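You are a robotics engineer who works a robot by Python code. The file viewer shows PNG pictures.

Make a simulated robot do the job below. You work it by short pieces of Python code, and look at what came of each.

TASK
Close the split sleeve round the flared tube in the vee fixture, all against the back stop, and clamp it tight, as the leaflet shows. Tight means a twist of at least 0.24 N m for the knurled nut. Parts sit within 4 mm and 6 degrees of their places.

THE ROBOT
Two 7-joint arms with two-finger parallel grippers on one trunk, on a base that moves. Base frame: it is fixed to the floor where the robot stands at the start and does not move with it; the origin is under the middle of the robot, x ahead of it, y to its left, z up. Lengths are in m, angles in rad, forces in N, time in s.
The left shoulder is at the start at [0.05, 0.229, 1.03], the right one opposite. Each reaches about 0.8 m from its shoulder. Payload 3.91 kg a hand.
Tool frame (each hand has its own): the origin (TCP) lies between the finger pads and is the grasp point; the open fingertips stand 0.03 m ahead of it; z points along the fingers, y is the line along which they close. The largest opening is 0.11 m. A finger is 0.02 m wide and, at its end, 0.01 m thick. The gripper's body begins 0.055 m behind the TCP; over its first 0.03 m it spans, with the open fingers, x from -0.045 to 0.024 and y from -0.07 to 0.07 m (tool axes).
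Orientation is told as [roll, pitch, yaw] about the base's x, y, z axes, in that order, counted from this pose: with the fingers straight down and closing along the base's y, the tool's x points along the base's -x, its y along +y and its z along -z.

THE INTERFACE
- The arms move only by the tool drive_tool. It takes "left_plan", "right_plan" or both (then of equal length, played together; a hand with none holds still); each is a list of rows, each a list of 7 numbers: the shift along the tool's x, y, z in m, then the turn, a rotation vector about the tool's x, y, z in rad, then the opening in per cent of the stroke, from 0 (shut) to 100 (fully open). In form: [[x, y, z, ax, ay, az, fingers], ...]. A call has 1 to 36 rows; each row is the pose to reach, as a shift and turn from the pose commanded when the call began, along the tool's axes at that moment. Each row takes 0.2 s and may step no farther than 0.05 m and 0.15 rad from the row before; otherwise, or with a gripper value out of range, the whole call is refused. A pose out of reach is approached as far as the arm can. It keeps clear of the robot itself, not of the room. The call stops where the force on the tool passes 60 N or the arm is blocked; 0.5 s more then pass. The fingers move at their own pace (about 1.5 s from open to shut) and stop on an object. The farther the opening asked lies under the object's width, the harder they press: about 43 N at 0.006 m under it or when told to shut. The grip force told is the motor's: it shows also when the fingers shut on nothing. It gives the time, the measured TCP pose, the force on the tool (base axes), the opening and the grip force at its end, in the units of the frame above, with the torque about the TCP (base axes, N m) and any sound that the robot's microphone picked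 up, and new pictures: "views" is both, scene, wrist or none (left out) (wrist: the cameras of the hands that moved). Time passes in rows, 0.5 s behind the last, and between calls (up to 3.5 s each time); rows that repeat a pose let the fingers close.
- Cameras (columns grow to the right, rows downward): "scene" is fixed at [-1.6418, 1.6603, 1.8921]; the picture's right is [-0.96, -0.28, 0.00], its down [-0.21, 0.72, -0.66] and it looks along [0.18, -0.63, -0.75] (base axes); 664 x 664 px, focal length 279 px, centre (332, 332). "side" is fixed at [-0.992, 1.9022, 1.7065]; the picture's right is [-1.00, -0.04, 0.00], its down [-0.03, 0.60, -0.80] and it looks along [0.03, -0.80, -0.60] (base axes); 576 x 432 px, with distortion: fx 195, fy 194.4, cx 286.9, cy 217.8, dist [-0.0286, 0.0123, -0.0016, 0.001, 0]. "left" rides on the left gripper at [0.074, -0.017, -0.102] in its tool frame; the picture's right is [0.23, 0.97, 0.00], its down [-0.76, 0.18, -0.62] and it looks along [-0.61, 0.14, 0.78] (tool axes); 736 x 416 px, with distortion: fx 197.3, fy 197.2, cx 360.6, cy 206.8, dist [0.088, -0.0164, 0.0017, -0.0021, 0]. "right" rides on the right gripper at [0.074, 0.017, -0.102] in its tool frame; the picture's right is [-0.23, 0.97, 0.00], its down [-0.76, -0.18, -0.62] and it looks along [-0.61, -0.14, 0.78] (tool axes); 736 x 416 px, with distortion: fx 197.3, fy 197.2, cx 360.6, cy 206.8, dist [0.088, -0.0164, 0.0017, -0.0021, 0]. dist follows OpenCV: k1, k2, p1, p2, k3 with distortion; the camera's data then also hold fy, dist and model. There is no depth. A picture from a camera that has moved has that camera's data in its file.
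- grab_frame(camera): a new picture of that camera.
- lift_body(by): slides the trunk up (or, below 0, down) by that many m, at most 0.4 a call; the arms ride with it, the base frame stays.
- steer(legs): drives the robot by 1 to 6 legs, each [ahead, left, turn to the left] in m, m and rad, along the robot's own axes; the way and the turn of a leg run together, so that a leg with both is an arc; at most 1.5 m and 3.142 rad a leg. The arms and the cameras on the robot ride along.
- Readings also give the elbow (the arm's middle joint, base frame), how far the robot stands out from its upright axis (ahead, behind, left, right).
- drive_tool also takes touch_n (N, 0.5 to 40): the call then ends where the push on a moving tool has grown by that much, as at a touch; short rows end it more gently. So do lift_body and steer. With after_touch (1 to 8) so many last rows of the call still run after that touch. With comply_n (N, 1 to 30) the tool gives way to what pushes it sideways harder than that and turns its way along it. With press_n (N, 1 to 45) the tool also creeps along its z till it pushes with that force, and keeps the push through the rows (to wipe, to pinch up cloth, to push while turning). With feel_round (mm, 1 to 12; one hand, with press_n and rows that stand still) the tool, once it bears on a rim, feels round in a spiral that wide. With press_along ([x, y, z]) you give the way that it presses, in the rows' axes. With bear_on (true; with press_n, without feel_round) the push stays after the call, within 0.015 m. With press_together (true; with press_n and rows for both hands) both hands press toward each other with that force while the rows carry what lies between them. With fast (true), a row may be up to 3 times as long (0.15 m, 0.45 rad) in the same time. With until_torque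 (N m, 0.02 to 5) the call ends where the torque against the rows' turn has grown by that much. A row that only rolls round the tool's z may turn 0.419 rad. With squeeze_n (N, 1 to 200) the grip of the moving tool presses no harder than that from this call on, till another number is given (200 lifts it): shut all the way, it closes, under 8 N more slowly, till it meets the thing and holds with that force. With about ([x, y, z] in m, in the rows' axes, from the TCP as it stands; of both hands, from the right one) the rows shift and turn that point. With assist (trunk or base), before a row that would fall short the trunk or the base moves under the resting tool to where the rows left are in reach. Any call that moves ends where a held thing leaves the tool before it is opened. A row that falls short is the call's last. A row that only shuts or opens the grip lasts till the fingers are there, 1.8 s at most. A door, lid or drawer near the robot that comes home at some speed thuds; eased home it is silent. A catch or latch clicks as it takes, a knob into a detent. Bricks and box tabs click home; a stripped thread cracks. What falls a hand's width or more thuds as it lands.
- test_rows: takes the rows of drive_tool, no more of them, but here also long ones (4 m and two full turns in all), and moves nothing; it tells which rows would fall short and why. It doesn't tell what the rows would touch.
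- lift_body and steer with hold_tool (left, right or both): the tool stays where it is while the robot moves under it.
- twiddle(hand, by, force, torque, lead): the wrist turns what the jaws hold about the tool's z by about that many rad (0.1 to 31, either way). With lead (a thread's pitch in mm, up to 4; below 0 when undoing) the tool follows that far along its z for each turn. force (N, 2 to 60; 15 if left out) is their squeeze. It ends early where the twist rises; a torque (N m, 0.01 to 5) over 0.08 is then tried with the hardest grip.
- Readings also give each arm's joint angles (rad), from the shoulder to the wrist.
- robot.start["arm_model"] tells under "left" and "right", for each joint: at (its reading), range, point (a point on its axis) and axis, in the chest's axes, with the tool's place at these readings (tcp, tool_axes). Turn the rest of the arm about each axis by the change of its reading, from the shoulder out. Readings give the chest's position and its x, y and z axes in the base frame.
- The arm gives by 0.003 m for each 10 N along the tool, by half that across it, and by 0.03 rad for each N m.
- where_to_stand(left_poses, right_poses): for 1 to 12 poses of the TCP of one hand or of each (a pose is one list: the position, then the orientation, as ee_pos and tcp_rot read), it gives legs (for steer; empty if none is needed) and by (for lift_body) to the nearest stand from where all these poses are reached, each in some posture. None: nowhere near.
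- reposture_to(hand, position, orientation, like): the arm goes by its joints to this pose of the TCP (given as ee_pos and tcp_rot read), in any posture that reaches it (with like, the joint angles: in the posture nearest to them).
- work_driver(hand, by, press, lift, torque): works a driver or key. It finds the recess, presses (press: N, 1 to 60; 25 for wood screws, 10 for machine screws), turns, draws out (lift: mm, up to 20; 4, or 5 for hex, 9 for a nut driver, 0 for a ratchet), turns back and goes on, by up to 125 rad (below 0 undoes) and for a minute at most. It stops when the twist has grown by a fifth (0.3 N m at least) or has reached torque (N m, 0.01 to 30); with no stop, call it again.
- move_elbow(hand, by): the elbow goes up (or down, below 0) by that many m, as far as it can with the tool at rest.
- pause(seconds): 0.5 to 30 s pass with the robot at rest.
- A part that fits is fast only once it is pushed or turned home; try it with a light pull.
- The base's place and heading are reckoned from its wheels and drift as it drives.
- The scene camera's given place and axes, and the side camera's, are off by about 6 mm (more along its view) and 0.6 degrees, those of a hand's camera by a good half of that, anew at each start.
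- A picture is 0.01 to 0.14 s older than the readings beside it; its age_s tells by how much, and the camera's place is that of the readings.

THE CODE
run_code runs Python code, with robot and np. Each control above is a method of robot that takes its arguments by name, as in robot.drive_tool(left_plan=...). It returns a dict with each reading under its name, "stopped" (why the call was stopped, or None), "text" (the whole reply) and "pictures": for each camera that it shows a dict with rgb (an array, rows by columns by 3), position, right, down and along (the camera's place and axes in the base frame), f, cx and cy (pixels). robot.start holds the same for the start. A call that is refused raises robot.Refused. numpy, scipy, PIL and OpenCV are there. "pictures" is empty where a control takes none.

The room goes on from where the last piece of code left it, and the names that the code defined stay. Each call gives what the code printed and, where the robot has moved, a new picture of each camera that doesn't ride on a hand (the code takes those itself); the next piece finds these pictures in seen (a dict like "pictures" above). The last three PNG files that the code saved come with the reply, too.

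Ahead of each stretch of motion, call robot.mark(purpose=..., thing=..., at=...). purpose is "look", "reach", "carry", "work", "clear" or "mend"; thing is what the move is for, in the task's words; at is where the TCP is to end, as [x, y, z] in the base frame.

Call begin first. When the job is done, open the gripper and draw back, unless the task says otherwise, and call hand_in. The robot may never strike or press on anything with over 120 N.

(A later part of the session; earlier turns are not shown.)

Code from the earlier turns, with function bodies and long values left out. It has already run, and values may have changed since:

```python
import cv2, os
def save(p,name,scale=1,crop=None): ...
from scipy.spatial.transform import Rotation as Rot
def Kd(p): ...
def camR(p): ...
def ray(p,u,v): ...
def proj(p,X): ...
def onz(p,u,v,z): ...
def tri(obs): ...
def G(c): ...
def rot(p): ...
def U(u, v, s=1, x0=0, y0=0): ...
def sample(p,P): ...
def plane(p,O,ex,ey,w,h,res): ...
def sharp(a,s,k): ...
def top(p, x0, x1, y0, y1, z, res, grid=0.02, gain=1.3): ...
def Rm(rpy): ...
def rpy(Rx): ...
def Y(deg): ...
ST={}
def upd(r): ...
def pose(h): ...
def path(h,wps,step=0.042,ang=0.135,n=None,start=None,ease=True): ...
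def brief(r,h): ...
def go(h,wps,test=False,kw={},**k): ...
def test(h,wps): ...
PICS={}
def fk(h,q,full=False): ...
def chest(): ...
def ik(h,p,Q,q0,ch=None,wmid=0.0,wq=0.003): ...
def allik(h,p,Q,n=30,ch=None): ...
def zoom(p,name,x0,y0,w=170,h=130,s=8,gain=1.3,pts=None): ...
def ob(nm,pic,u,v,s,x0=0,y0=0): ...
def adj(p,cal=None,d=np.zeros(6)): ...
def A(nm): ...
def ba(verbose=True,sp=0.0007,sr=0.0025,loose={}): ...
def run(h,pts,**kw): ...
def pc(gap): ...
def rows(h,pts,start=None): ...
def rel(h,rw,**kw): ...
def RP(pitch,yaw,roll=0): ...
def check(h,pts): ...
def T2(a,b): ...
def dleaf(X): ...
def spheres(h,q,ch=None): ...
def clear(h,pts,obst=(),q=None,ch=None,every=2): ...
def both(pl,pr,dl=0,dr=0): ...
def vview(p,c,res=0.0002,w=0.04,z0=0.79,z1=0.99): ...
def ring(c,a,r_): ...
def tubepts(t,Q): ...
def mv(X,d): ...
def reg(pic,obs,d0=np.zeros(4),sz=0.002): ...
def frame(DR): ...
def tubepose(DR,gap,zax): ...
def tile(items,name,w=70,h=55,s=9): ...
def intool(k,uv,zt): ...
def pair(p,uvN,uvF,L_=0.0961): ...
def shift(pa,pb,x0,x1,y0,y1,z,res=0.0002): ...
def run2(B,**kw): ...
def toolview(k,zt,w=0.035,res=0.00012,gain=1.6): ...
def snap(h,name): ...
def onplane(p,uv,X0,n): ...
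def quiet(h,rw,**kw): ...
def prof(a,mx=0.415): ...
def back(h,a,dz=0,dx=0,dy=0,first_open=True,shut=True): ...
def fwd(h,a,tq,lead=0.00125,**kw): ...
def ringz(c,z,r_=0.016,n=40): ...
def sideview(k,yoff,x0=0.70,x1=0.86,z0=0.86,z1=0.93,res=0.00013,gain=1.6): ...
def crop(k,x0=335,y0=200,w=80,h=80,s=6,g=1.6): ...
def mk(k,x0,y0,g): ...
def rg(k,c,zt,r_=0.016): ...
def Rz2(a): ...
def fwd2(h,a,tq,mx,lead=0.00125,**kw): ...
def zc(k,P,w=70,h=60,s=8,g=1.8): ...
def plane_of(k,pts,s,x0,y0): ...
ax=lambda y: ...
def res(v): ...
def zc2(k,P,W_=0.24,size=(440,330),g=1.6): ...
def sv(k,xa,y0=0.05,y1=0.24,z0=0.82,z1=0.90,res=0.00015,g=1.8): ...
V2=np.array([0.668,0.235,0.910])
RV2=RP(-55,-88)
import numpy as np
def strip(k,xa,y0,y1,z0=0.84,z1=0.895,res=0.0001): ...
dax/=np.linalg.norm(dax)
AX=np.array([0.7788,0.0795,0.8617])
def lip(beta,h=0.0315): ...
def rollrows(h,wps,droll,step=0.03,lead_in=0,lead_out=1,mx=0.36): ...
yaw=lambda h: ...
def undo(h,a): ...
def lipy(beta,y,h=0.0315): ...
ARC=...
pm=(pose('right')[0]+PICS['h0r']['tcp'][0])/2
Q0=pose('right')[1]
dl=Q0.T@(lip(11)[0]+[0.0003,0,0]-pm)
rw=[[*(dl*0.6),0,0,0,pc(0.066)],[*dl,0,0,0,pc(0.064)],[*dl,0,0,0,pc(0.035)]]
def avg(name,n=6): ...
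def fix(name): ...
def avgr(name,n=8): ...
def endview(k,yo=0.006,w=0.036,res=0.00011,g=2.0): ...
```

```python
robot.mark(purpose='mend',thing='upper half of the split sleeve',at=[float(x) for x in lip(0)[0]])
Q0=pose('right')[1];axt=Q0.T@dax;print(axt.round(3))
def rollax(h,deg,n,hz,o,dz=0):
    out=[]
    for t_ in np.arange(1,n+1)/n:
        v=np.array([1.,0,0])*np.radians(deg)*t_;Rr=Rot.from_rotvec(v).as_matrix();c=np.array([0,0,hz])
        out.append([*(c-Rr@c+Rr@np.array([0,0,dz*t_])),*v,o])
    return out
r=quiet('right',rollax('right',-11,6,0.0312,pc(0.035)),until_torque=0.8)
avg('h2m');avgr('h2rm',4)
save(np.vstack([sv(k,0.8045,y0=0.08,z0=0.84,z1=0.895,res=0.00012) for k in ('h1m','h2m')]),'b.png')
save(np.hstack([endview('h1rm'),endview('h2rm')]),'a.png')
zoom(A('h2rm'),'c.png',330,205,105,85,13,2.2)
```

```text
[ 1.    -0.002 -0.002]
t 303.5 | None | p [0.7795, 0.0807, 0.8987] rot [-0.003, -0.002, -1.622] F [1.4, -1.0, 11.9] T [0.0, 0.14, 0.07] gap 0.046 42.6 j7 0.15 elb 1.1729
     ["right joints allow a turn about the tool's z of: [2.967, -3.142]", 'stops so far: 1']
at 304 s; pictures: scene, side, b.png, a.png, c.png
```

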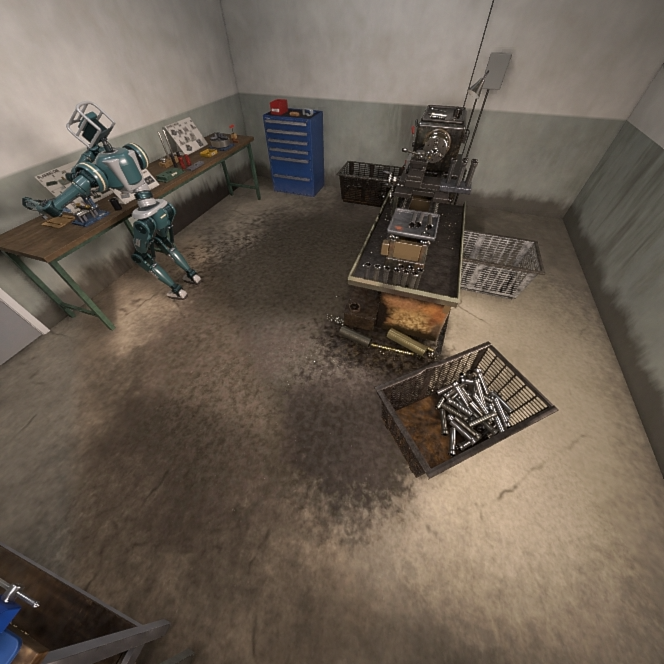

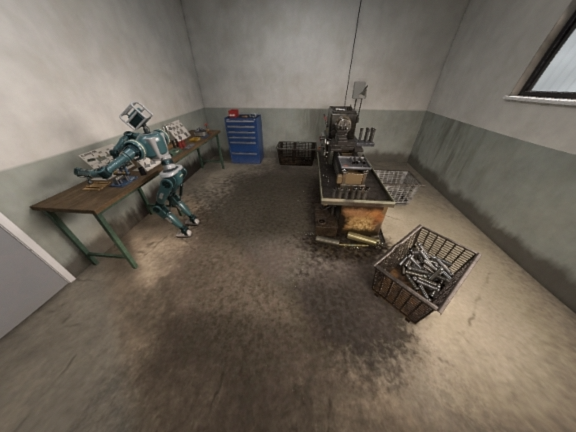

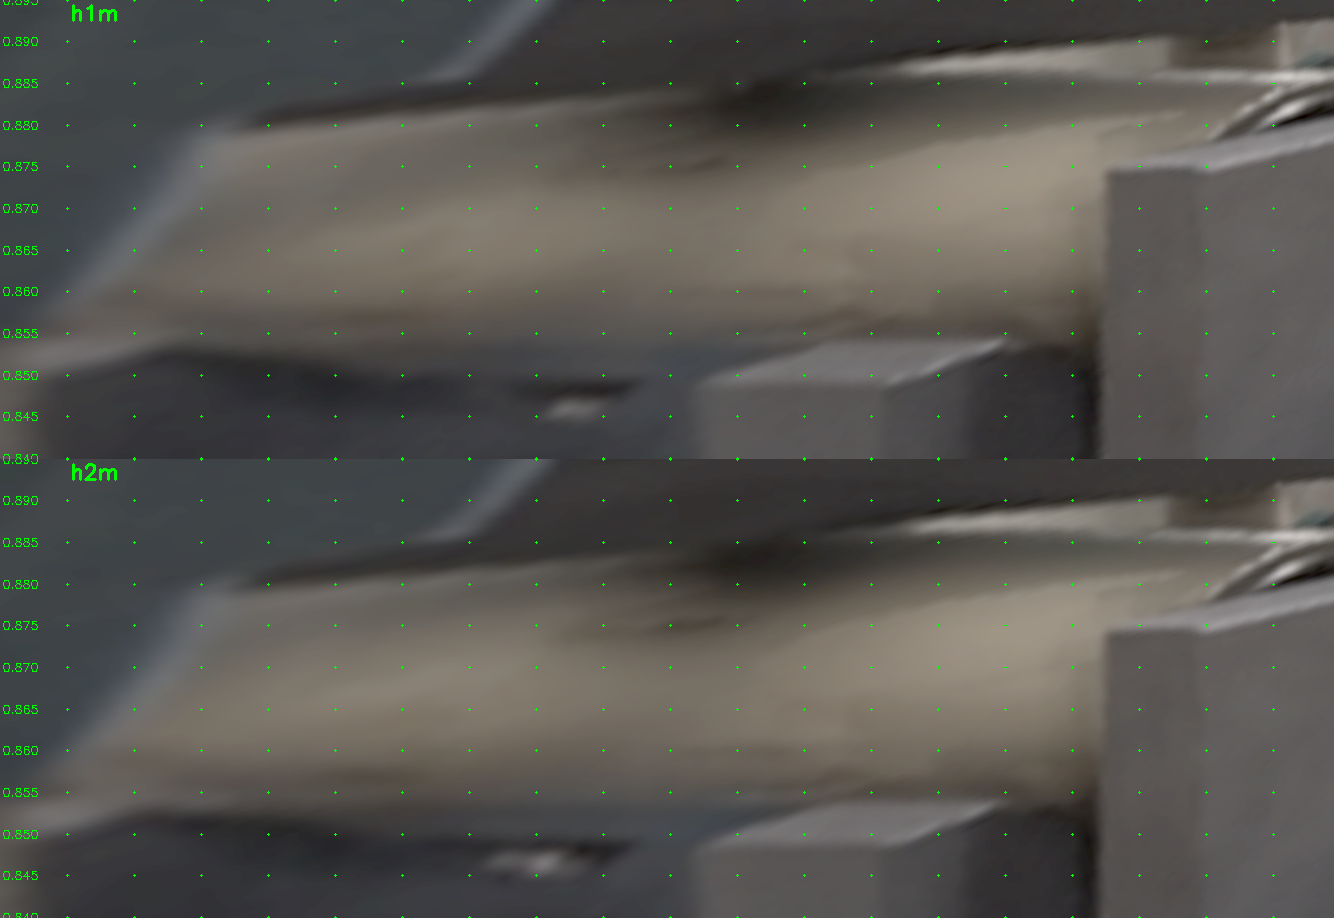

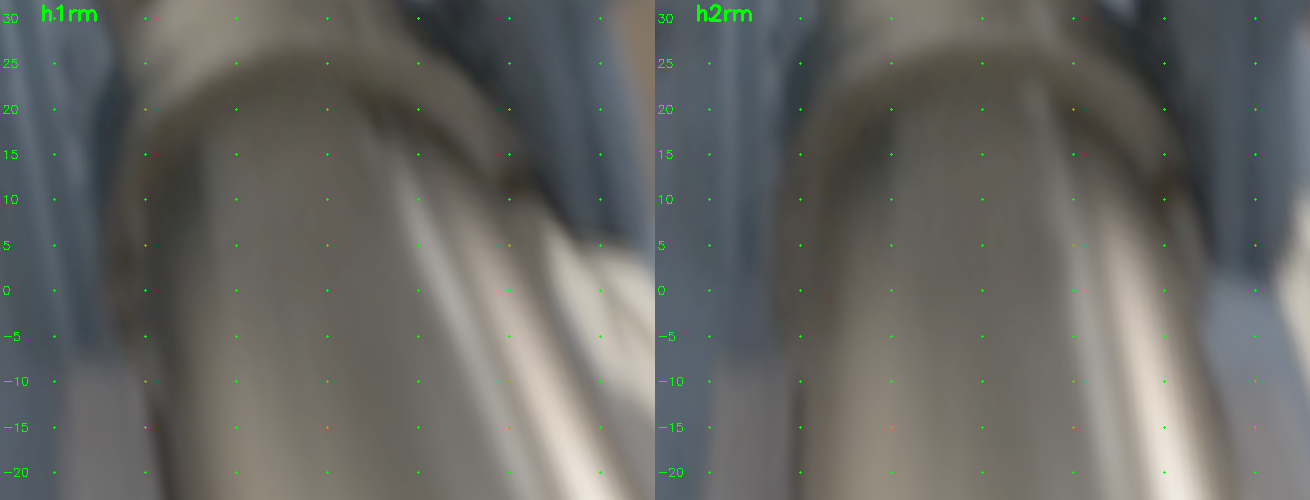

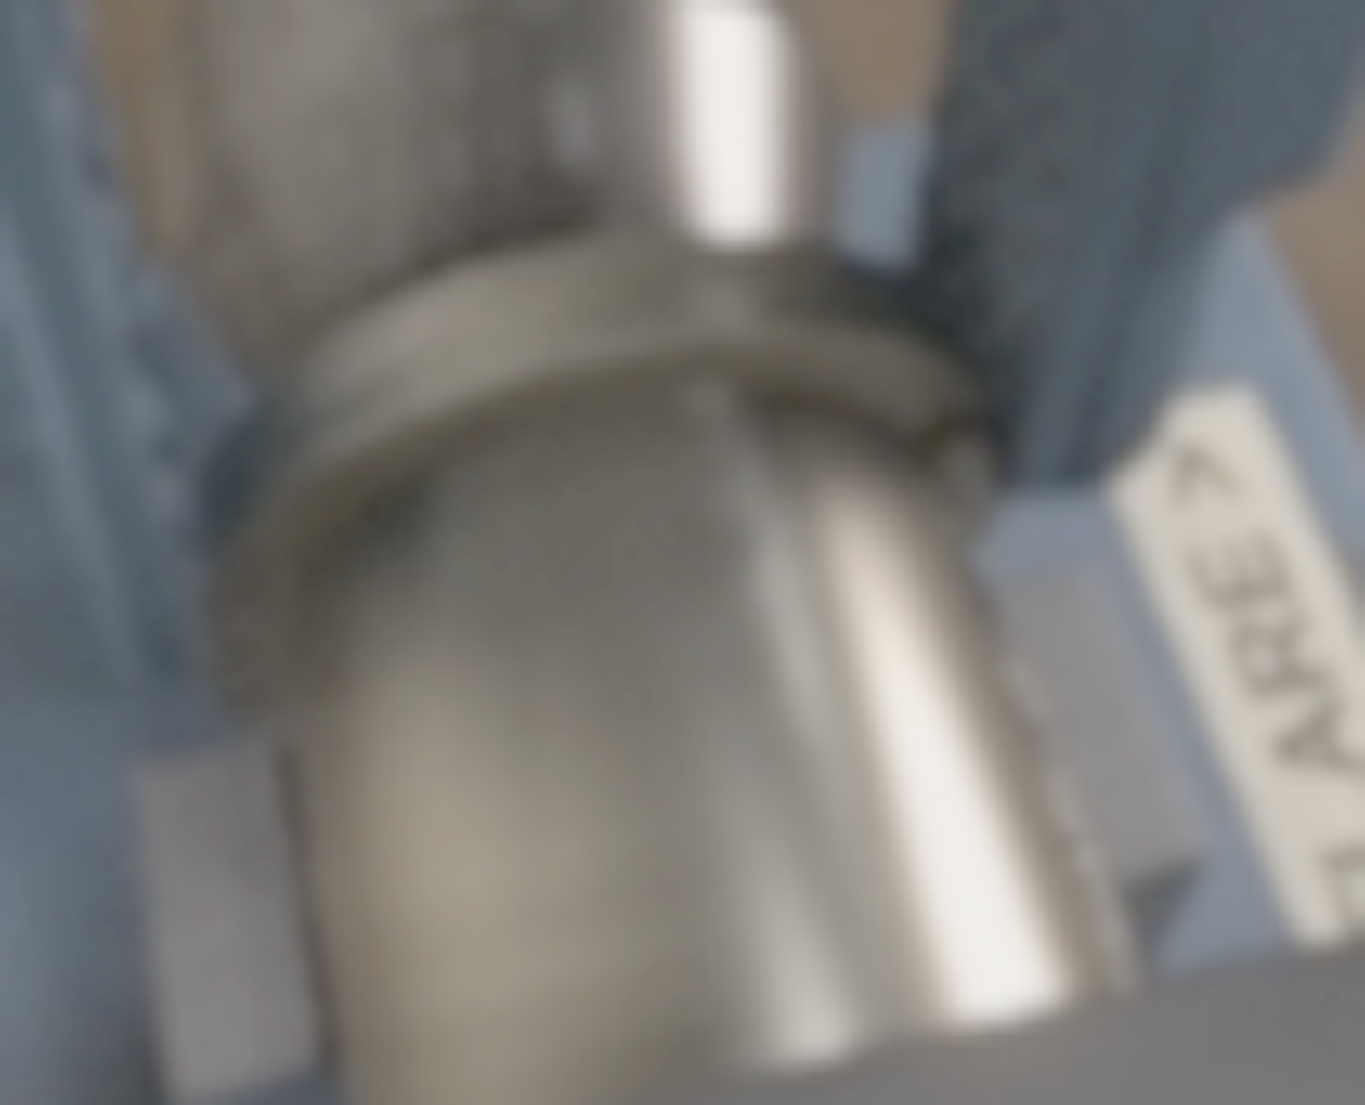

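```python
def endrect(k,org,axis,w=0.034,zlo=-0.03,zhi=0.03,res=0.0001,g=1.5):
    ux=np.cross(axis,[0,0,1]);ux/=np.linalg.norm(ux)
    a=plane(A(k),np.array(org)+ux*w+np.array([0,0,zhi]),-ux,[0,0,-1],2*w,zhi-zlo,res)
    a=np.clip(255*(a/255.)**(1/g),0,255).astype(np.uint8).copy()
    for z in np.arange(zlo+0.005,zhi,0.005):
        v=int(round((zhi-z)/res));cv2.putText(a,'%d'%round(z*1000),(2,v+4),0,0.4,(0,255,0),1)
        for x in np.arange(-0.03,0.031,0.01): cv2.circle(a,(int(round((w+x)/res)),v),1,(0,255,0),-1)
    cv2.putText(a,k,(40,20),0,0.7,(0,255,0),2);return a
ims=[endrect('L9',[0.7785,0.0735,0.861],dax),endrect('L32',[0.781,0.086,0.862],dax)]
ims2=[endrect('L27',[0.942,0.290,0.83],np.array([0,-1.,0])),endrect('L28',[0.942,0.290,0.83],np.array([0,-1.,0]))]
save(np.vstack([np.hstack(ims),np.hstack(ims2)]),'a.png')
for k in ('L2','L3','L4','L5','L10','L11','L26','L28'): print(k,np.round(A(k)['position'],3),np.round(A(k)['along'],2))
ims=[zc2(k,[0.98,0.23,0.83],0.22,(560,420)) for k in ('L2','L3','L4','L5','L10','L26')]
save(np.vstack([np.hstack(ims[:3]),np.hstack(ims[3:])]),'b.png')
```

```text
L2 [0.729 0.241 1.262] [ 0.6   0.15 -0.78]
L3 [0.807 0.182 1.134] [ 0.45  0.42 -0.78]
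L4 [1.051 0.159 1.018] [-0.14  0.61 -0.78]
L5 [1.048 0.148 0.958] [-0.13  0.61 -0.78]
L10 [0.839 0.31  1.177] [ 0.43 -0.87 -0.25]
L11 [0.759 0.007 1.176] [ 0.44 -0.87 -0.25]
L26 [0.778 0.209 1.094] [ 0.16 -0.55 -0.82]
L28 [0.956 0.154 0.95 ] [-0.13  0.61 -0.78]
at 304 s; pictures: a.png, b.png
```

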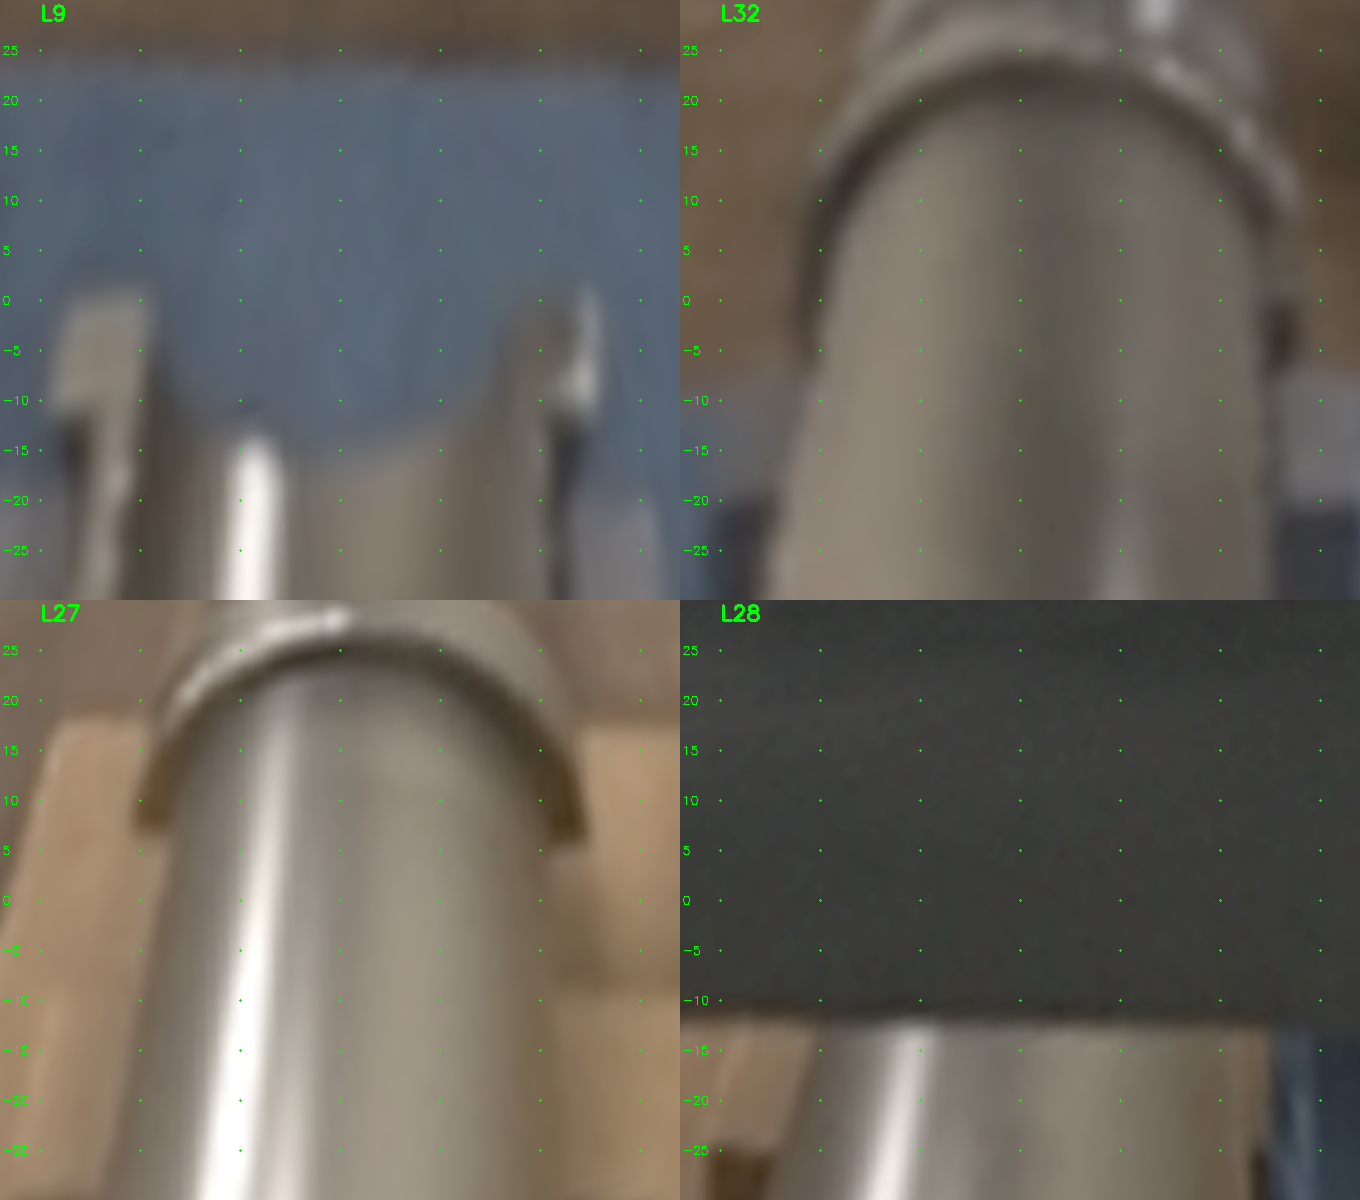

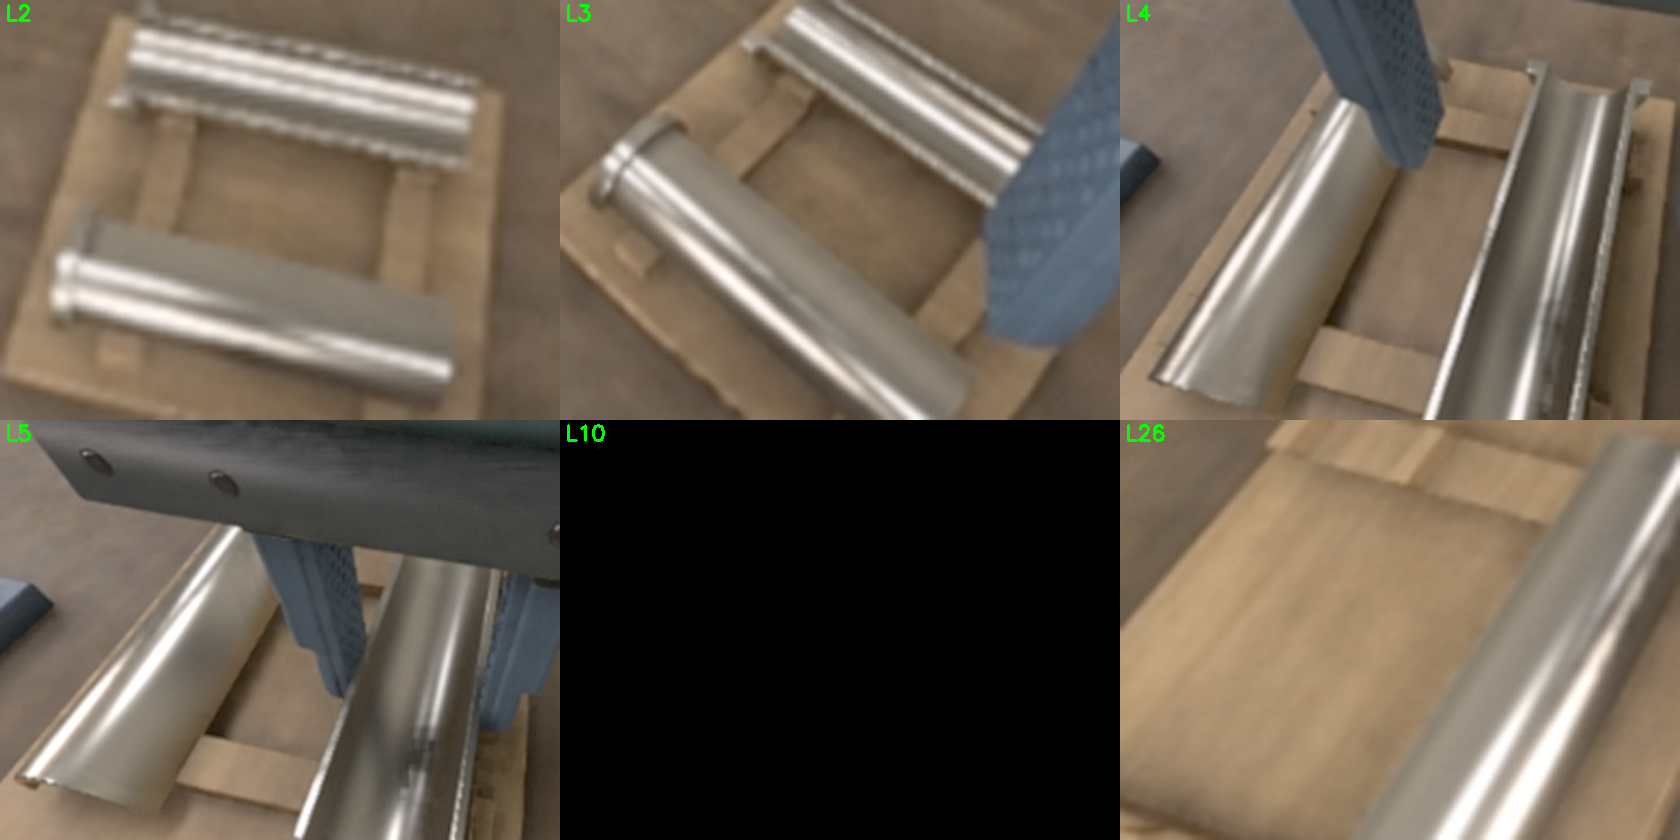

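```python
def lip2(beta,h,y=0.075):
    T=Rot.from_rotvec(dax*np.radians(beta)).as_matrix();return AX+dax*(y-AX[1])+T@np.array([0,0,h]),T@Y(-92.5)
PD_,QD_=lip2(8,0.021)
robot.mark(purpose='mend',thing='split sleeve (both halves)',at=[float(x) for x in PD_])
# the commanded pose lies 4 mm under the measured one; open first, then read afresh
r=quiet('right',[[0,0,0,0,0,0,pc(0.068)]])
pr=path('right',[(PD_,QD_,0.068)],step=0.004,ang=0.035)
pl=path('left',[(np.array([0.875,0.228,0.935]),RP(-55,-98),0.07),(np.array([0.79,0.25,0.955]),RP(-55,-94),0.07),(np.array([0.70,0.245,0.94]),RP(-55,-90),0.07),(V2,RV2,0.07)],step=0.03)
print(len(pl),len(pr));Bp=both(pl,pr)
tx=robot.test_rows(**Bp)['text'];print(tx)
if tx.startswith('every'):
    r=run2(Bp)
    acc=[snap('left','i0')['rgb'].astype(float) for i in range(5)];PICS['i0']['rgb']=np.mean(acc,0).astype(np.uint8);avgr('i0r',4)
    save(np.vstack([sv(k,0.763,y0=0.08,z0=0.84,z1=0.895,res=0.00012) for k in ('f0','i0')]),'b.png')
    save(np.hstack([endview('h0r'),endview('i0r')]),'a.png')
    zoom(A('i0r'),'c.png',300,170,160,120,8,2.0)
```

```text
t 305.6 | None | p [0.7803, 0.0804, 0.8976] rot [-0.001, -0.005, -1.623] F [-1.1, -0.6, 0.2] T [0.02, -0.03, 0.01] gap 0.068 0.0 j7 0.154 elb 1.176
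     ["right joints allow a turn about the tool's z of: [2.967, -3.142]", 'stops so far: 1']
10 6
every row is in reach
t 308.4 stopped: None
  left ee_pos [0.6672, 0.2356, 0.911]
  left tcp_rot [0.001, -0.966, -1.535]
  left contact_force [-0.4, -0.6, -0.6]
  left torque [-0.04, -0.04, 0.01]
  left finger_gap 0.0697
  left grip_force 0.1
  left joint angles [0.499, 1.913, -1.21, 2.222, 2.723, -0.857, -2.051]
  left elbow [0.4501, 0.4681, 1.2179]
  chest [0.4389, -0.0597, 1.1393]
   ["left joints allow a turn about the tool's z of: [1.047, -5.061]", "right joints allow a turn about the tool's z of: [3.142, -2.967]", 'stops so far: 1']
t 308.4 stopped: None
  right ee_pos [0.7794, 0.0737, 0.8777]
  right tcp_rot [-0.141, 0.001, -1.615]
  right contact_force [-0.1, -0.3, -0.1]
  right torque [-0.01, 0.02, 0.02]
  right finger_gap 0.068
  right grip_force 0.1
  right joint angles [1.616, -0.161, -1.85, 1.443, -1.342, 1.285, 0.026]
  right elbow [0.793, -0.2166, 1.1483]
  chest [0.4389, -0.0597, 1.1393]
   ["left joints allow a turn about the tool's z of: [1.047, -5.061]", "right joints allow a turn about the tool's z of: [3.142, -2.967]", 'stops so far: 1']
at 308 s; pictures: scene, side, b.png, a.png, c.png
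```

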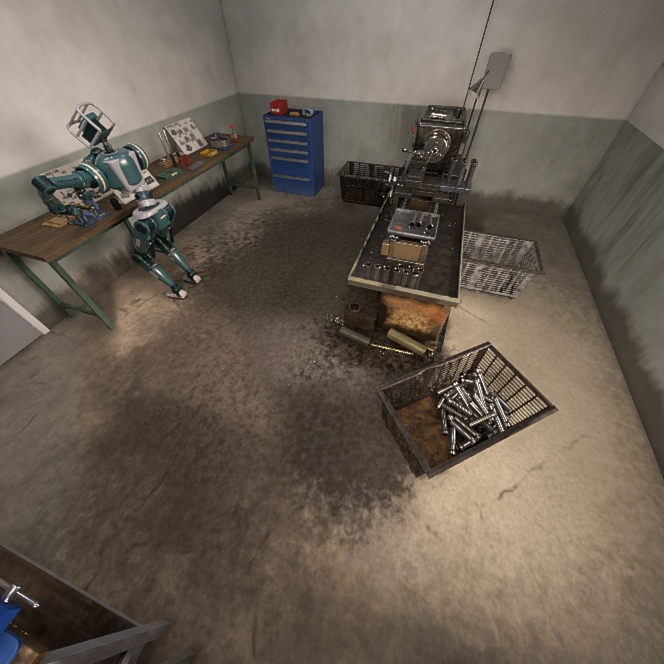

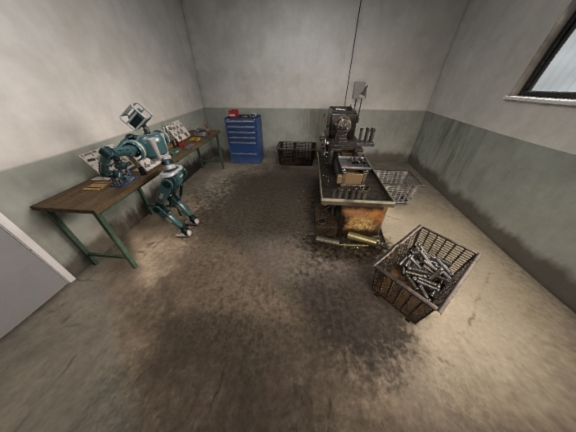

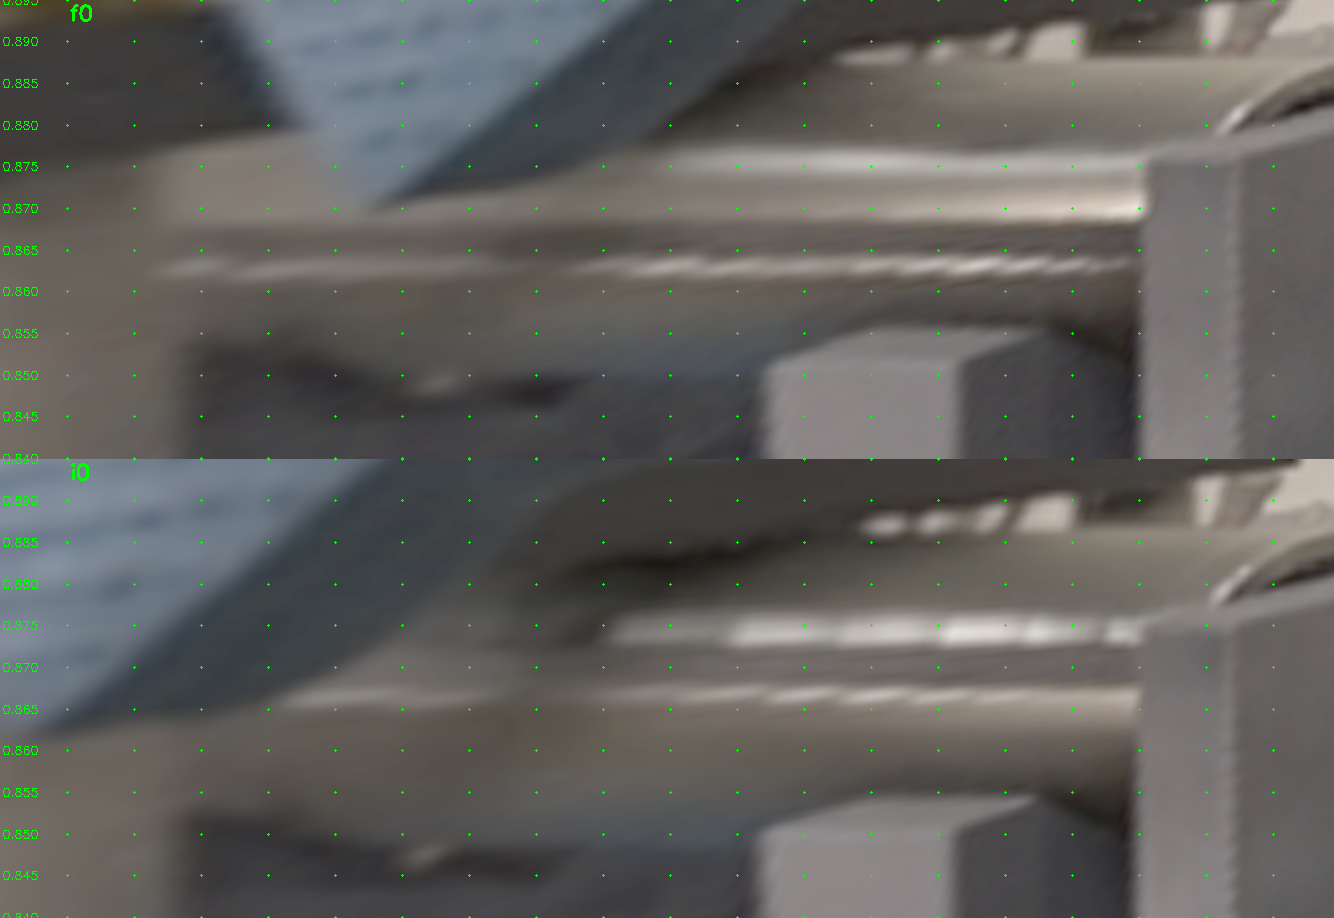

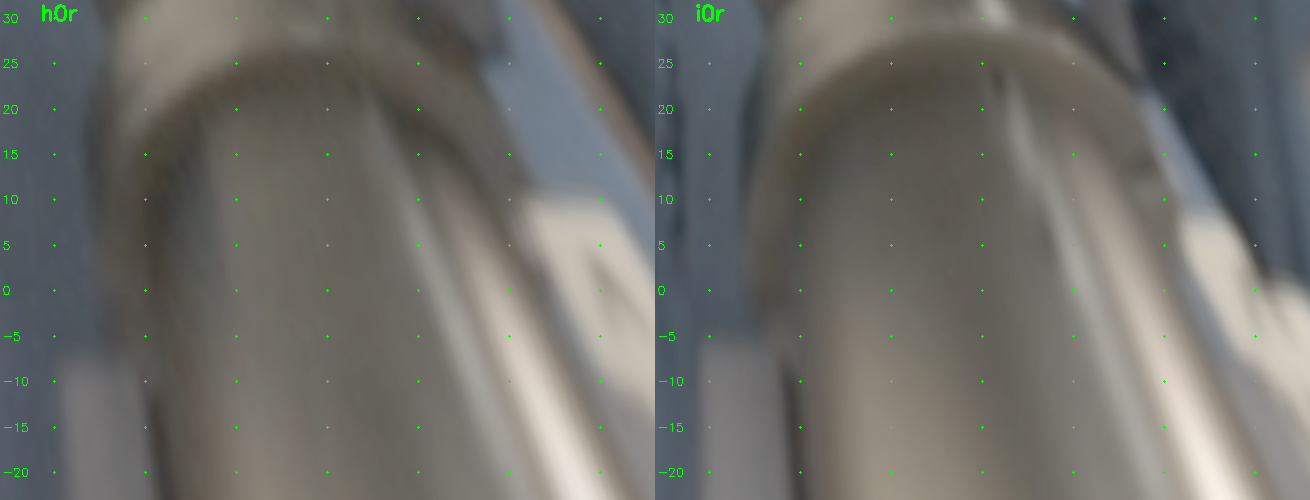

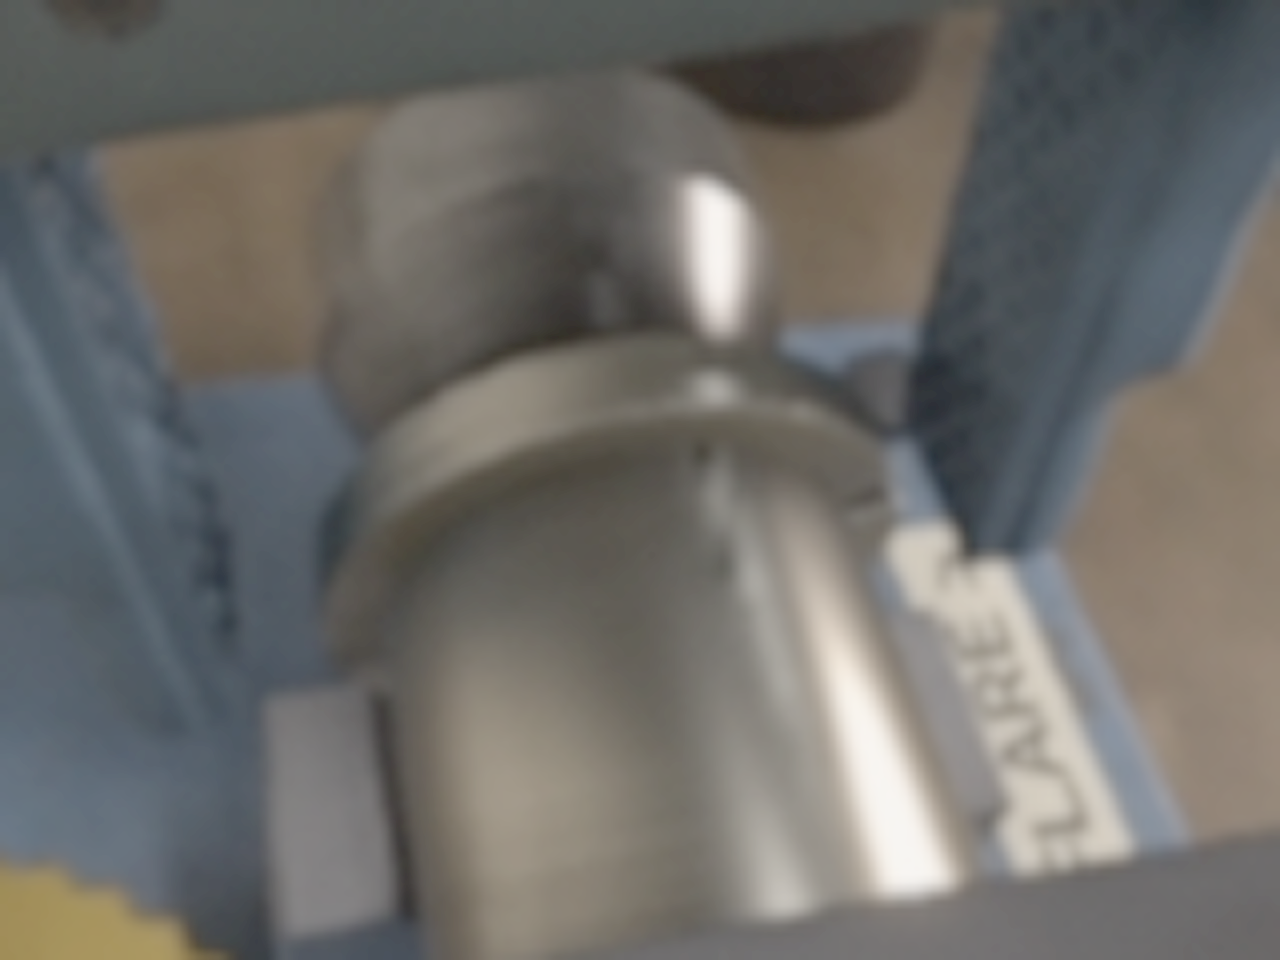

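```python
r=quiet('right',[[0,0,0,0,0,0,pc(0.036)]])
def front(name,n=4):
    acc=[snap('left',name)['rgb'].astype(float) for i in range(n)];a=np.mean(acc,0).astype(np.uint8)
    PICS[name]=dict(PICS['i0']);PICS[name]['rgb']=a
front('i1');avgr('i1r',3)
F=np.array(r['right_contact_force'])
if r['stopped'] is None and 0.046<r['right_finger_gap']<0.056 and np.linalg.norm(F)<8:
    Q0=pose('right')[1];hz=float((AX-(pose('right')[0]+PICS['i1r']['tcp'][0])/2)@Q0[:,2]);print('axis at',hz)
    r=quiet('right',rollax('right',-15.5,7,hz,pc(0.036)),until_torque=0.8)
    front('i2');avgr('i2r',3)
    ks=('i0','i1','i2');save(np.hstack([endview('i1r'),endview('i2r')]),'a.png')
else: ks=('i0','i1')
save(np.vstack([sv(k,0.763,y0=0.08,z0=0.845,z1=0.89,res=0.00012) for k in ks]),'b.png')
```

```text
t 309.1 | None | p [0.7793, 0.0737, 0.8782] rot [-0.141, 0.001, -1.615] F [-0.7, -0.6, 1.0] T [-0.02, -0.03, -0.03] gap 0.0499 43.1 j7 0.028 elb 1.1483
     ["right joints allow a turn about the tool's z of: [3.142, -2.967]", 'stops so far: 1']
axis at 0.016339249584234793
t 310.8 | None | p [0.7758, 0.0739, 0.8785] rot [0.13, 0.003, -1.613] F [0.1, -0.7, 0.9] T [0.09, 0.07, -0.17] gap 0.0497 42.8 j7 0.293 elb 1.1762
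     ["right joints allow a turn about the tool's z of: [2.793, -3.142]", 'stops so far: 1']
at 311 s; pictures: scene, side, a.png, b.png
```

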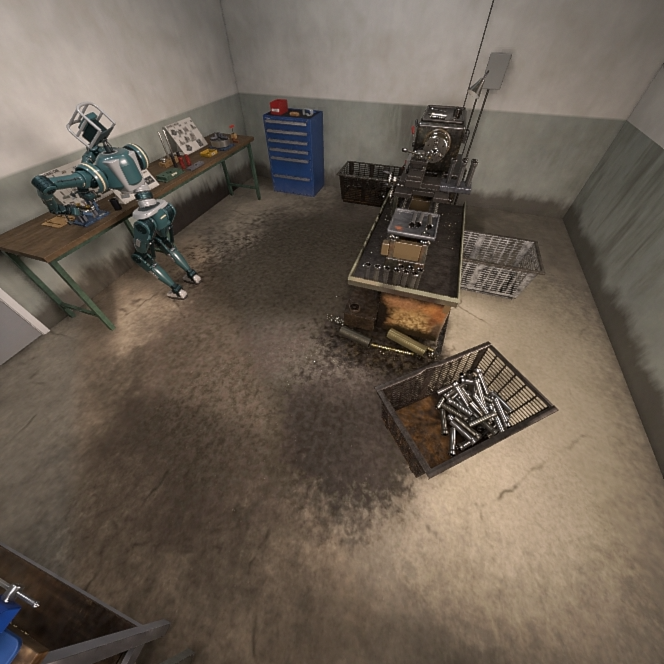

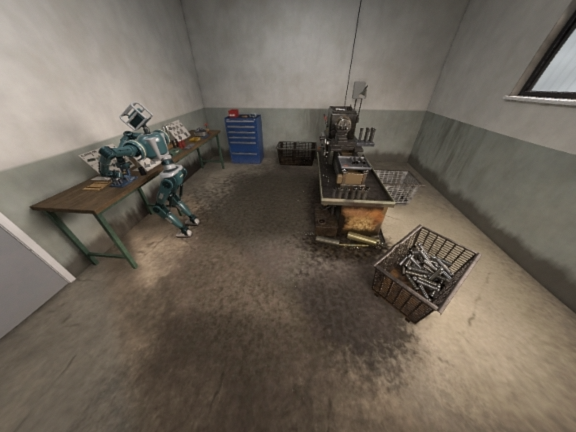

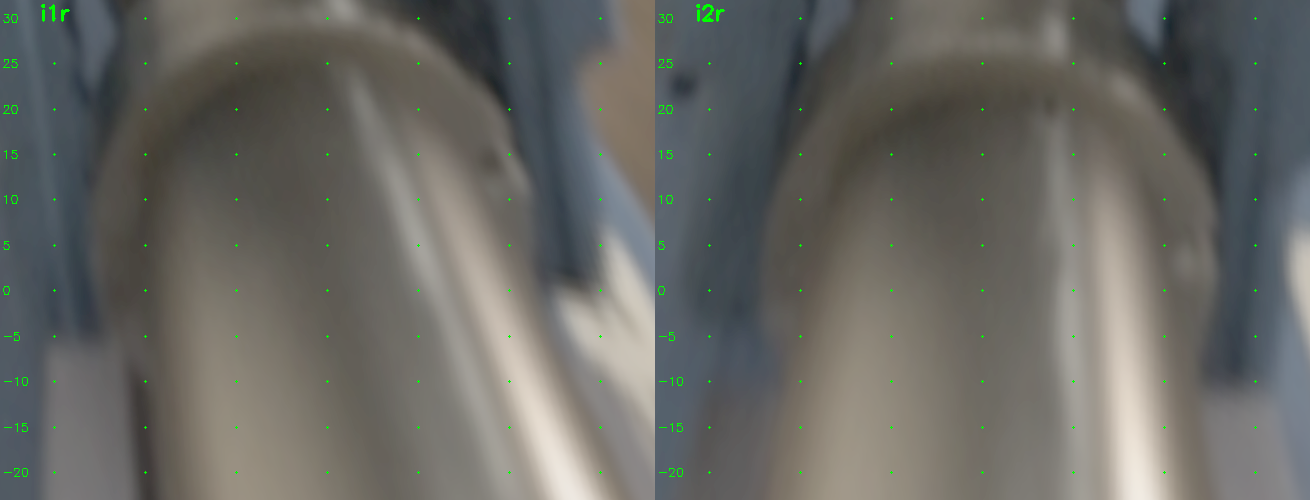

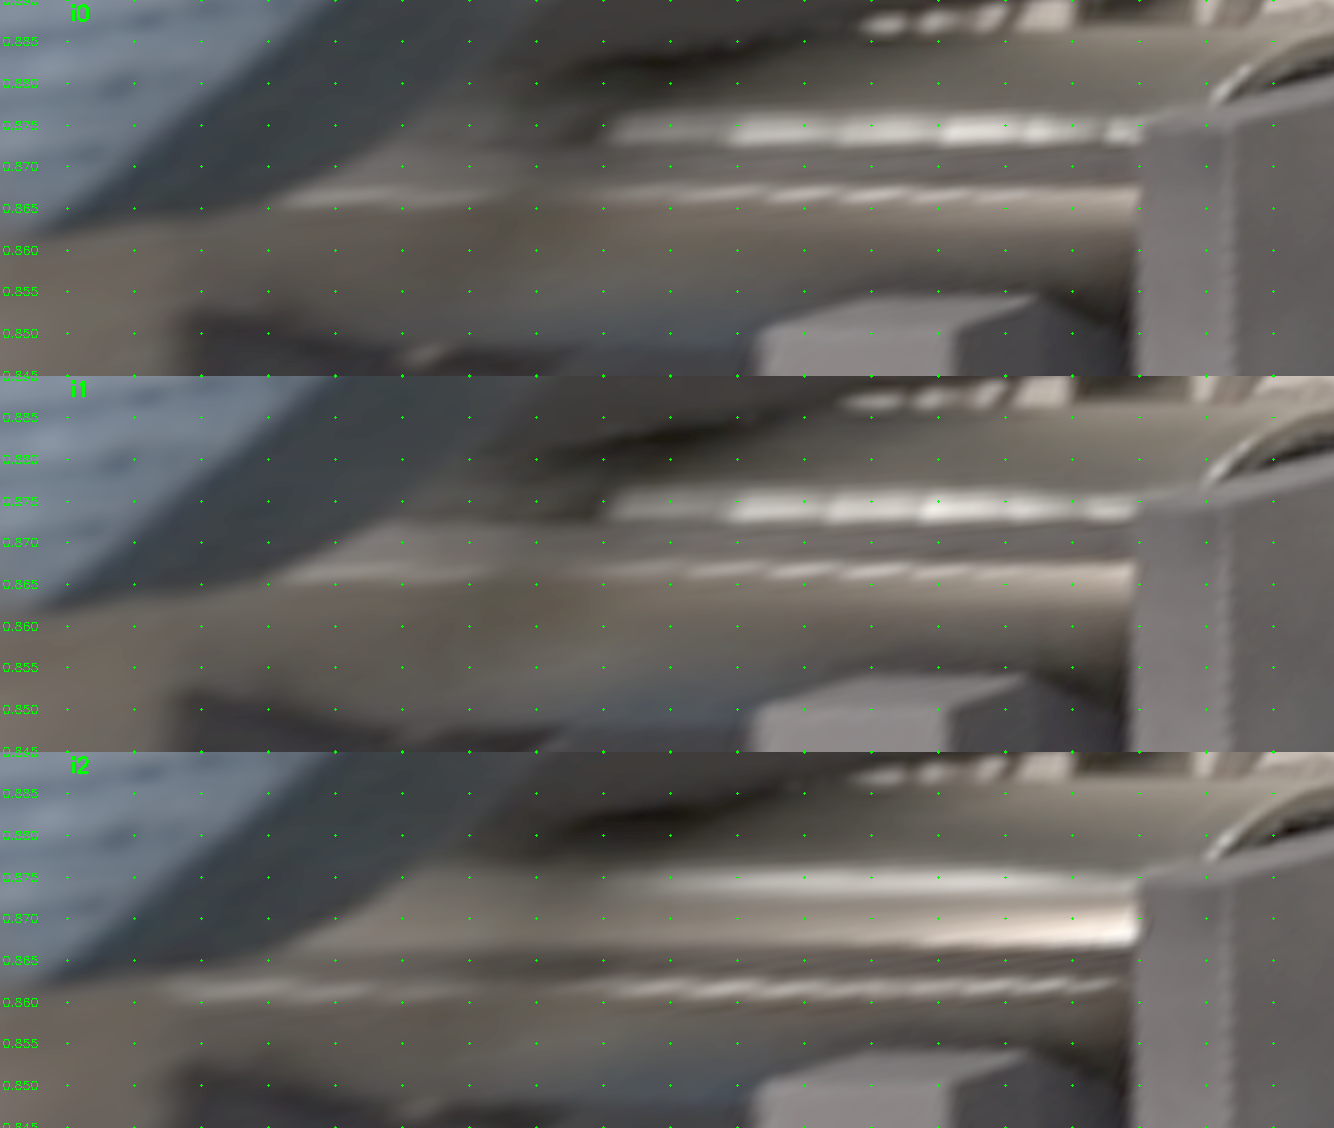

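```python
def edges(k):
    a=strip(k,0.763,0.172,0.203,z0=0.845,z1=0.895).mean((1,2));z=0.895-np.arange(len(a))*0.0001
    g=np.gradient(cv2.GaussianBlur(a[:,None],(1,0),sigmaX=0.1,sigmaY=2).ravel())
    m=(z>0.856)&(z<0.8655);rim=z[m][np.argmax((a-cv2.GaussianBlur(a[:,None],(1,0),sigmaX=0.1,sigmaY=15).ravel())[m])]
    m=(z>rim+0.0015)&(z<rim+0.008);ed=z[m][np.argmin(g[m])]
    b=strip(k,0.763,0.178,0.192,z0=0.845,z1=0.895).mean((1,2))
    v=strip(k,0.763,0.181,0.191,z0=0.845,z1=0.895).mean((1,2));gv=np.gradient(v);m=(z>0.8525)&(z<0.8575);vee=z[m][np.argmax(gv[m])]
    s=strip(k,0.763,0.208,0.216,z0=0.845,z1=0.895).mean((1,2));gs=np.gradient(s);m=(z>0.884)&(z<0.8905);top_=z[m][np.argmin(gs[m])]
    return dict(rim=round(rim,4),edge=round(ed,4),vee=round(vee,4),top=round(top_,4))
print('f0',edges('f0'));print('i2',edges('i2'))
r=quiet('right',rollax('right',-7.3,4,hz,pc(0.036)),until_torque=0.8)
front('i3');avgr('i3r',3);print('i3',edges('i3'))
save(np.vstack([sv(k,0.763,y0=0.08,z0=0.845,z1=0.89,res=0.00012) for k in ('f0','i2','i3')]),'b.png')
save(np.hstack([endview('i2r'),endview('i3r')]),'a.png')
```

```text
f0 {'rim': np.float64(0.8632), 'edge': np.float64(0.8687), 'vee': np.float64(0.8553), 'top': np.float64(0.8868)}
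i2 {'rim': np.float64(0.8618), 'edge': np.float64(0.867), 'vee': np.float64(0.8539), 'top': np.float64(0.8855)}
t 311.8 | None | p [0.7731, 0.075, 0.8786] rot [0.256, 0.004, -1.616] F [-2.3, -0.8, 3.3] T [-0.07, 0.1, -0.04] gap 0.0497 43.1 j7 0.428 elb 1.1909
     ["right joints allow a turn about the tool's z of: [2.618, -3.316]", 'stops so far: 1']
i3 {'rim': np.float64(0.8591), 'edge': np.float64(0.8642), 'vee': np.float64(0.8536), 'top': np.float64(0.8855)}
at 312 s; pictures: scene, side, b.png, a.png
```

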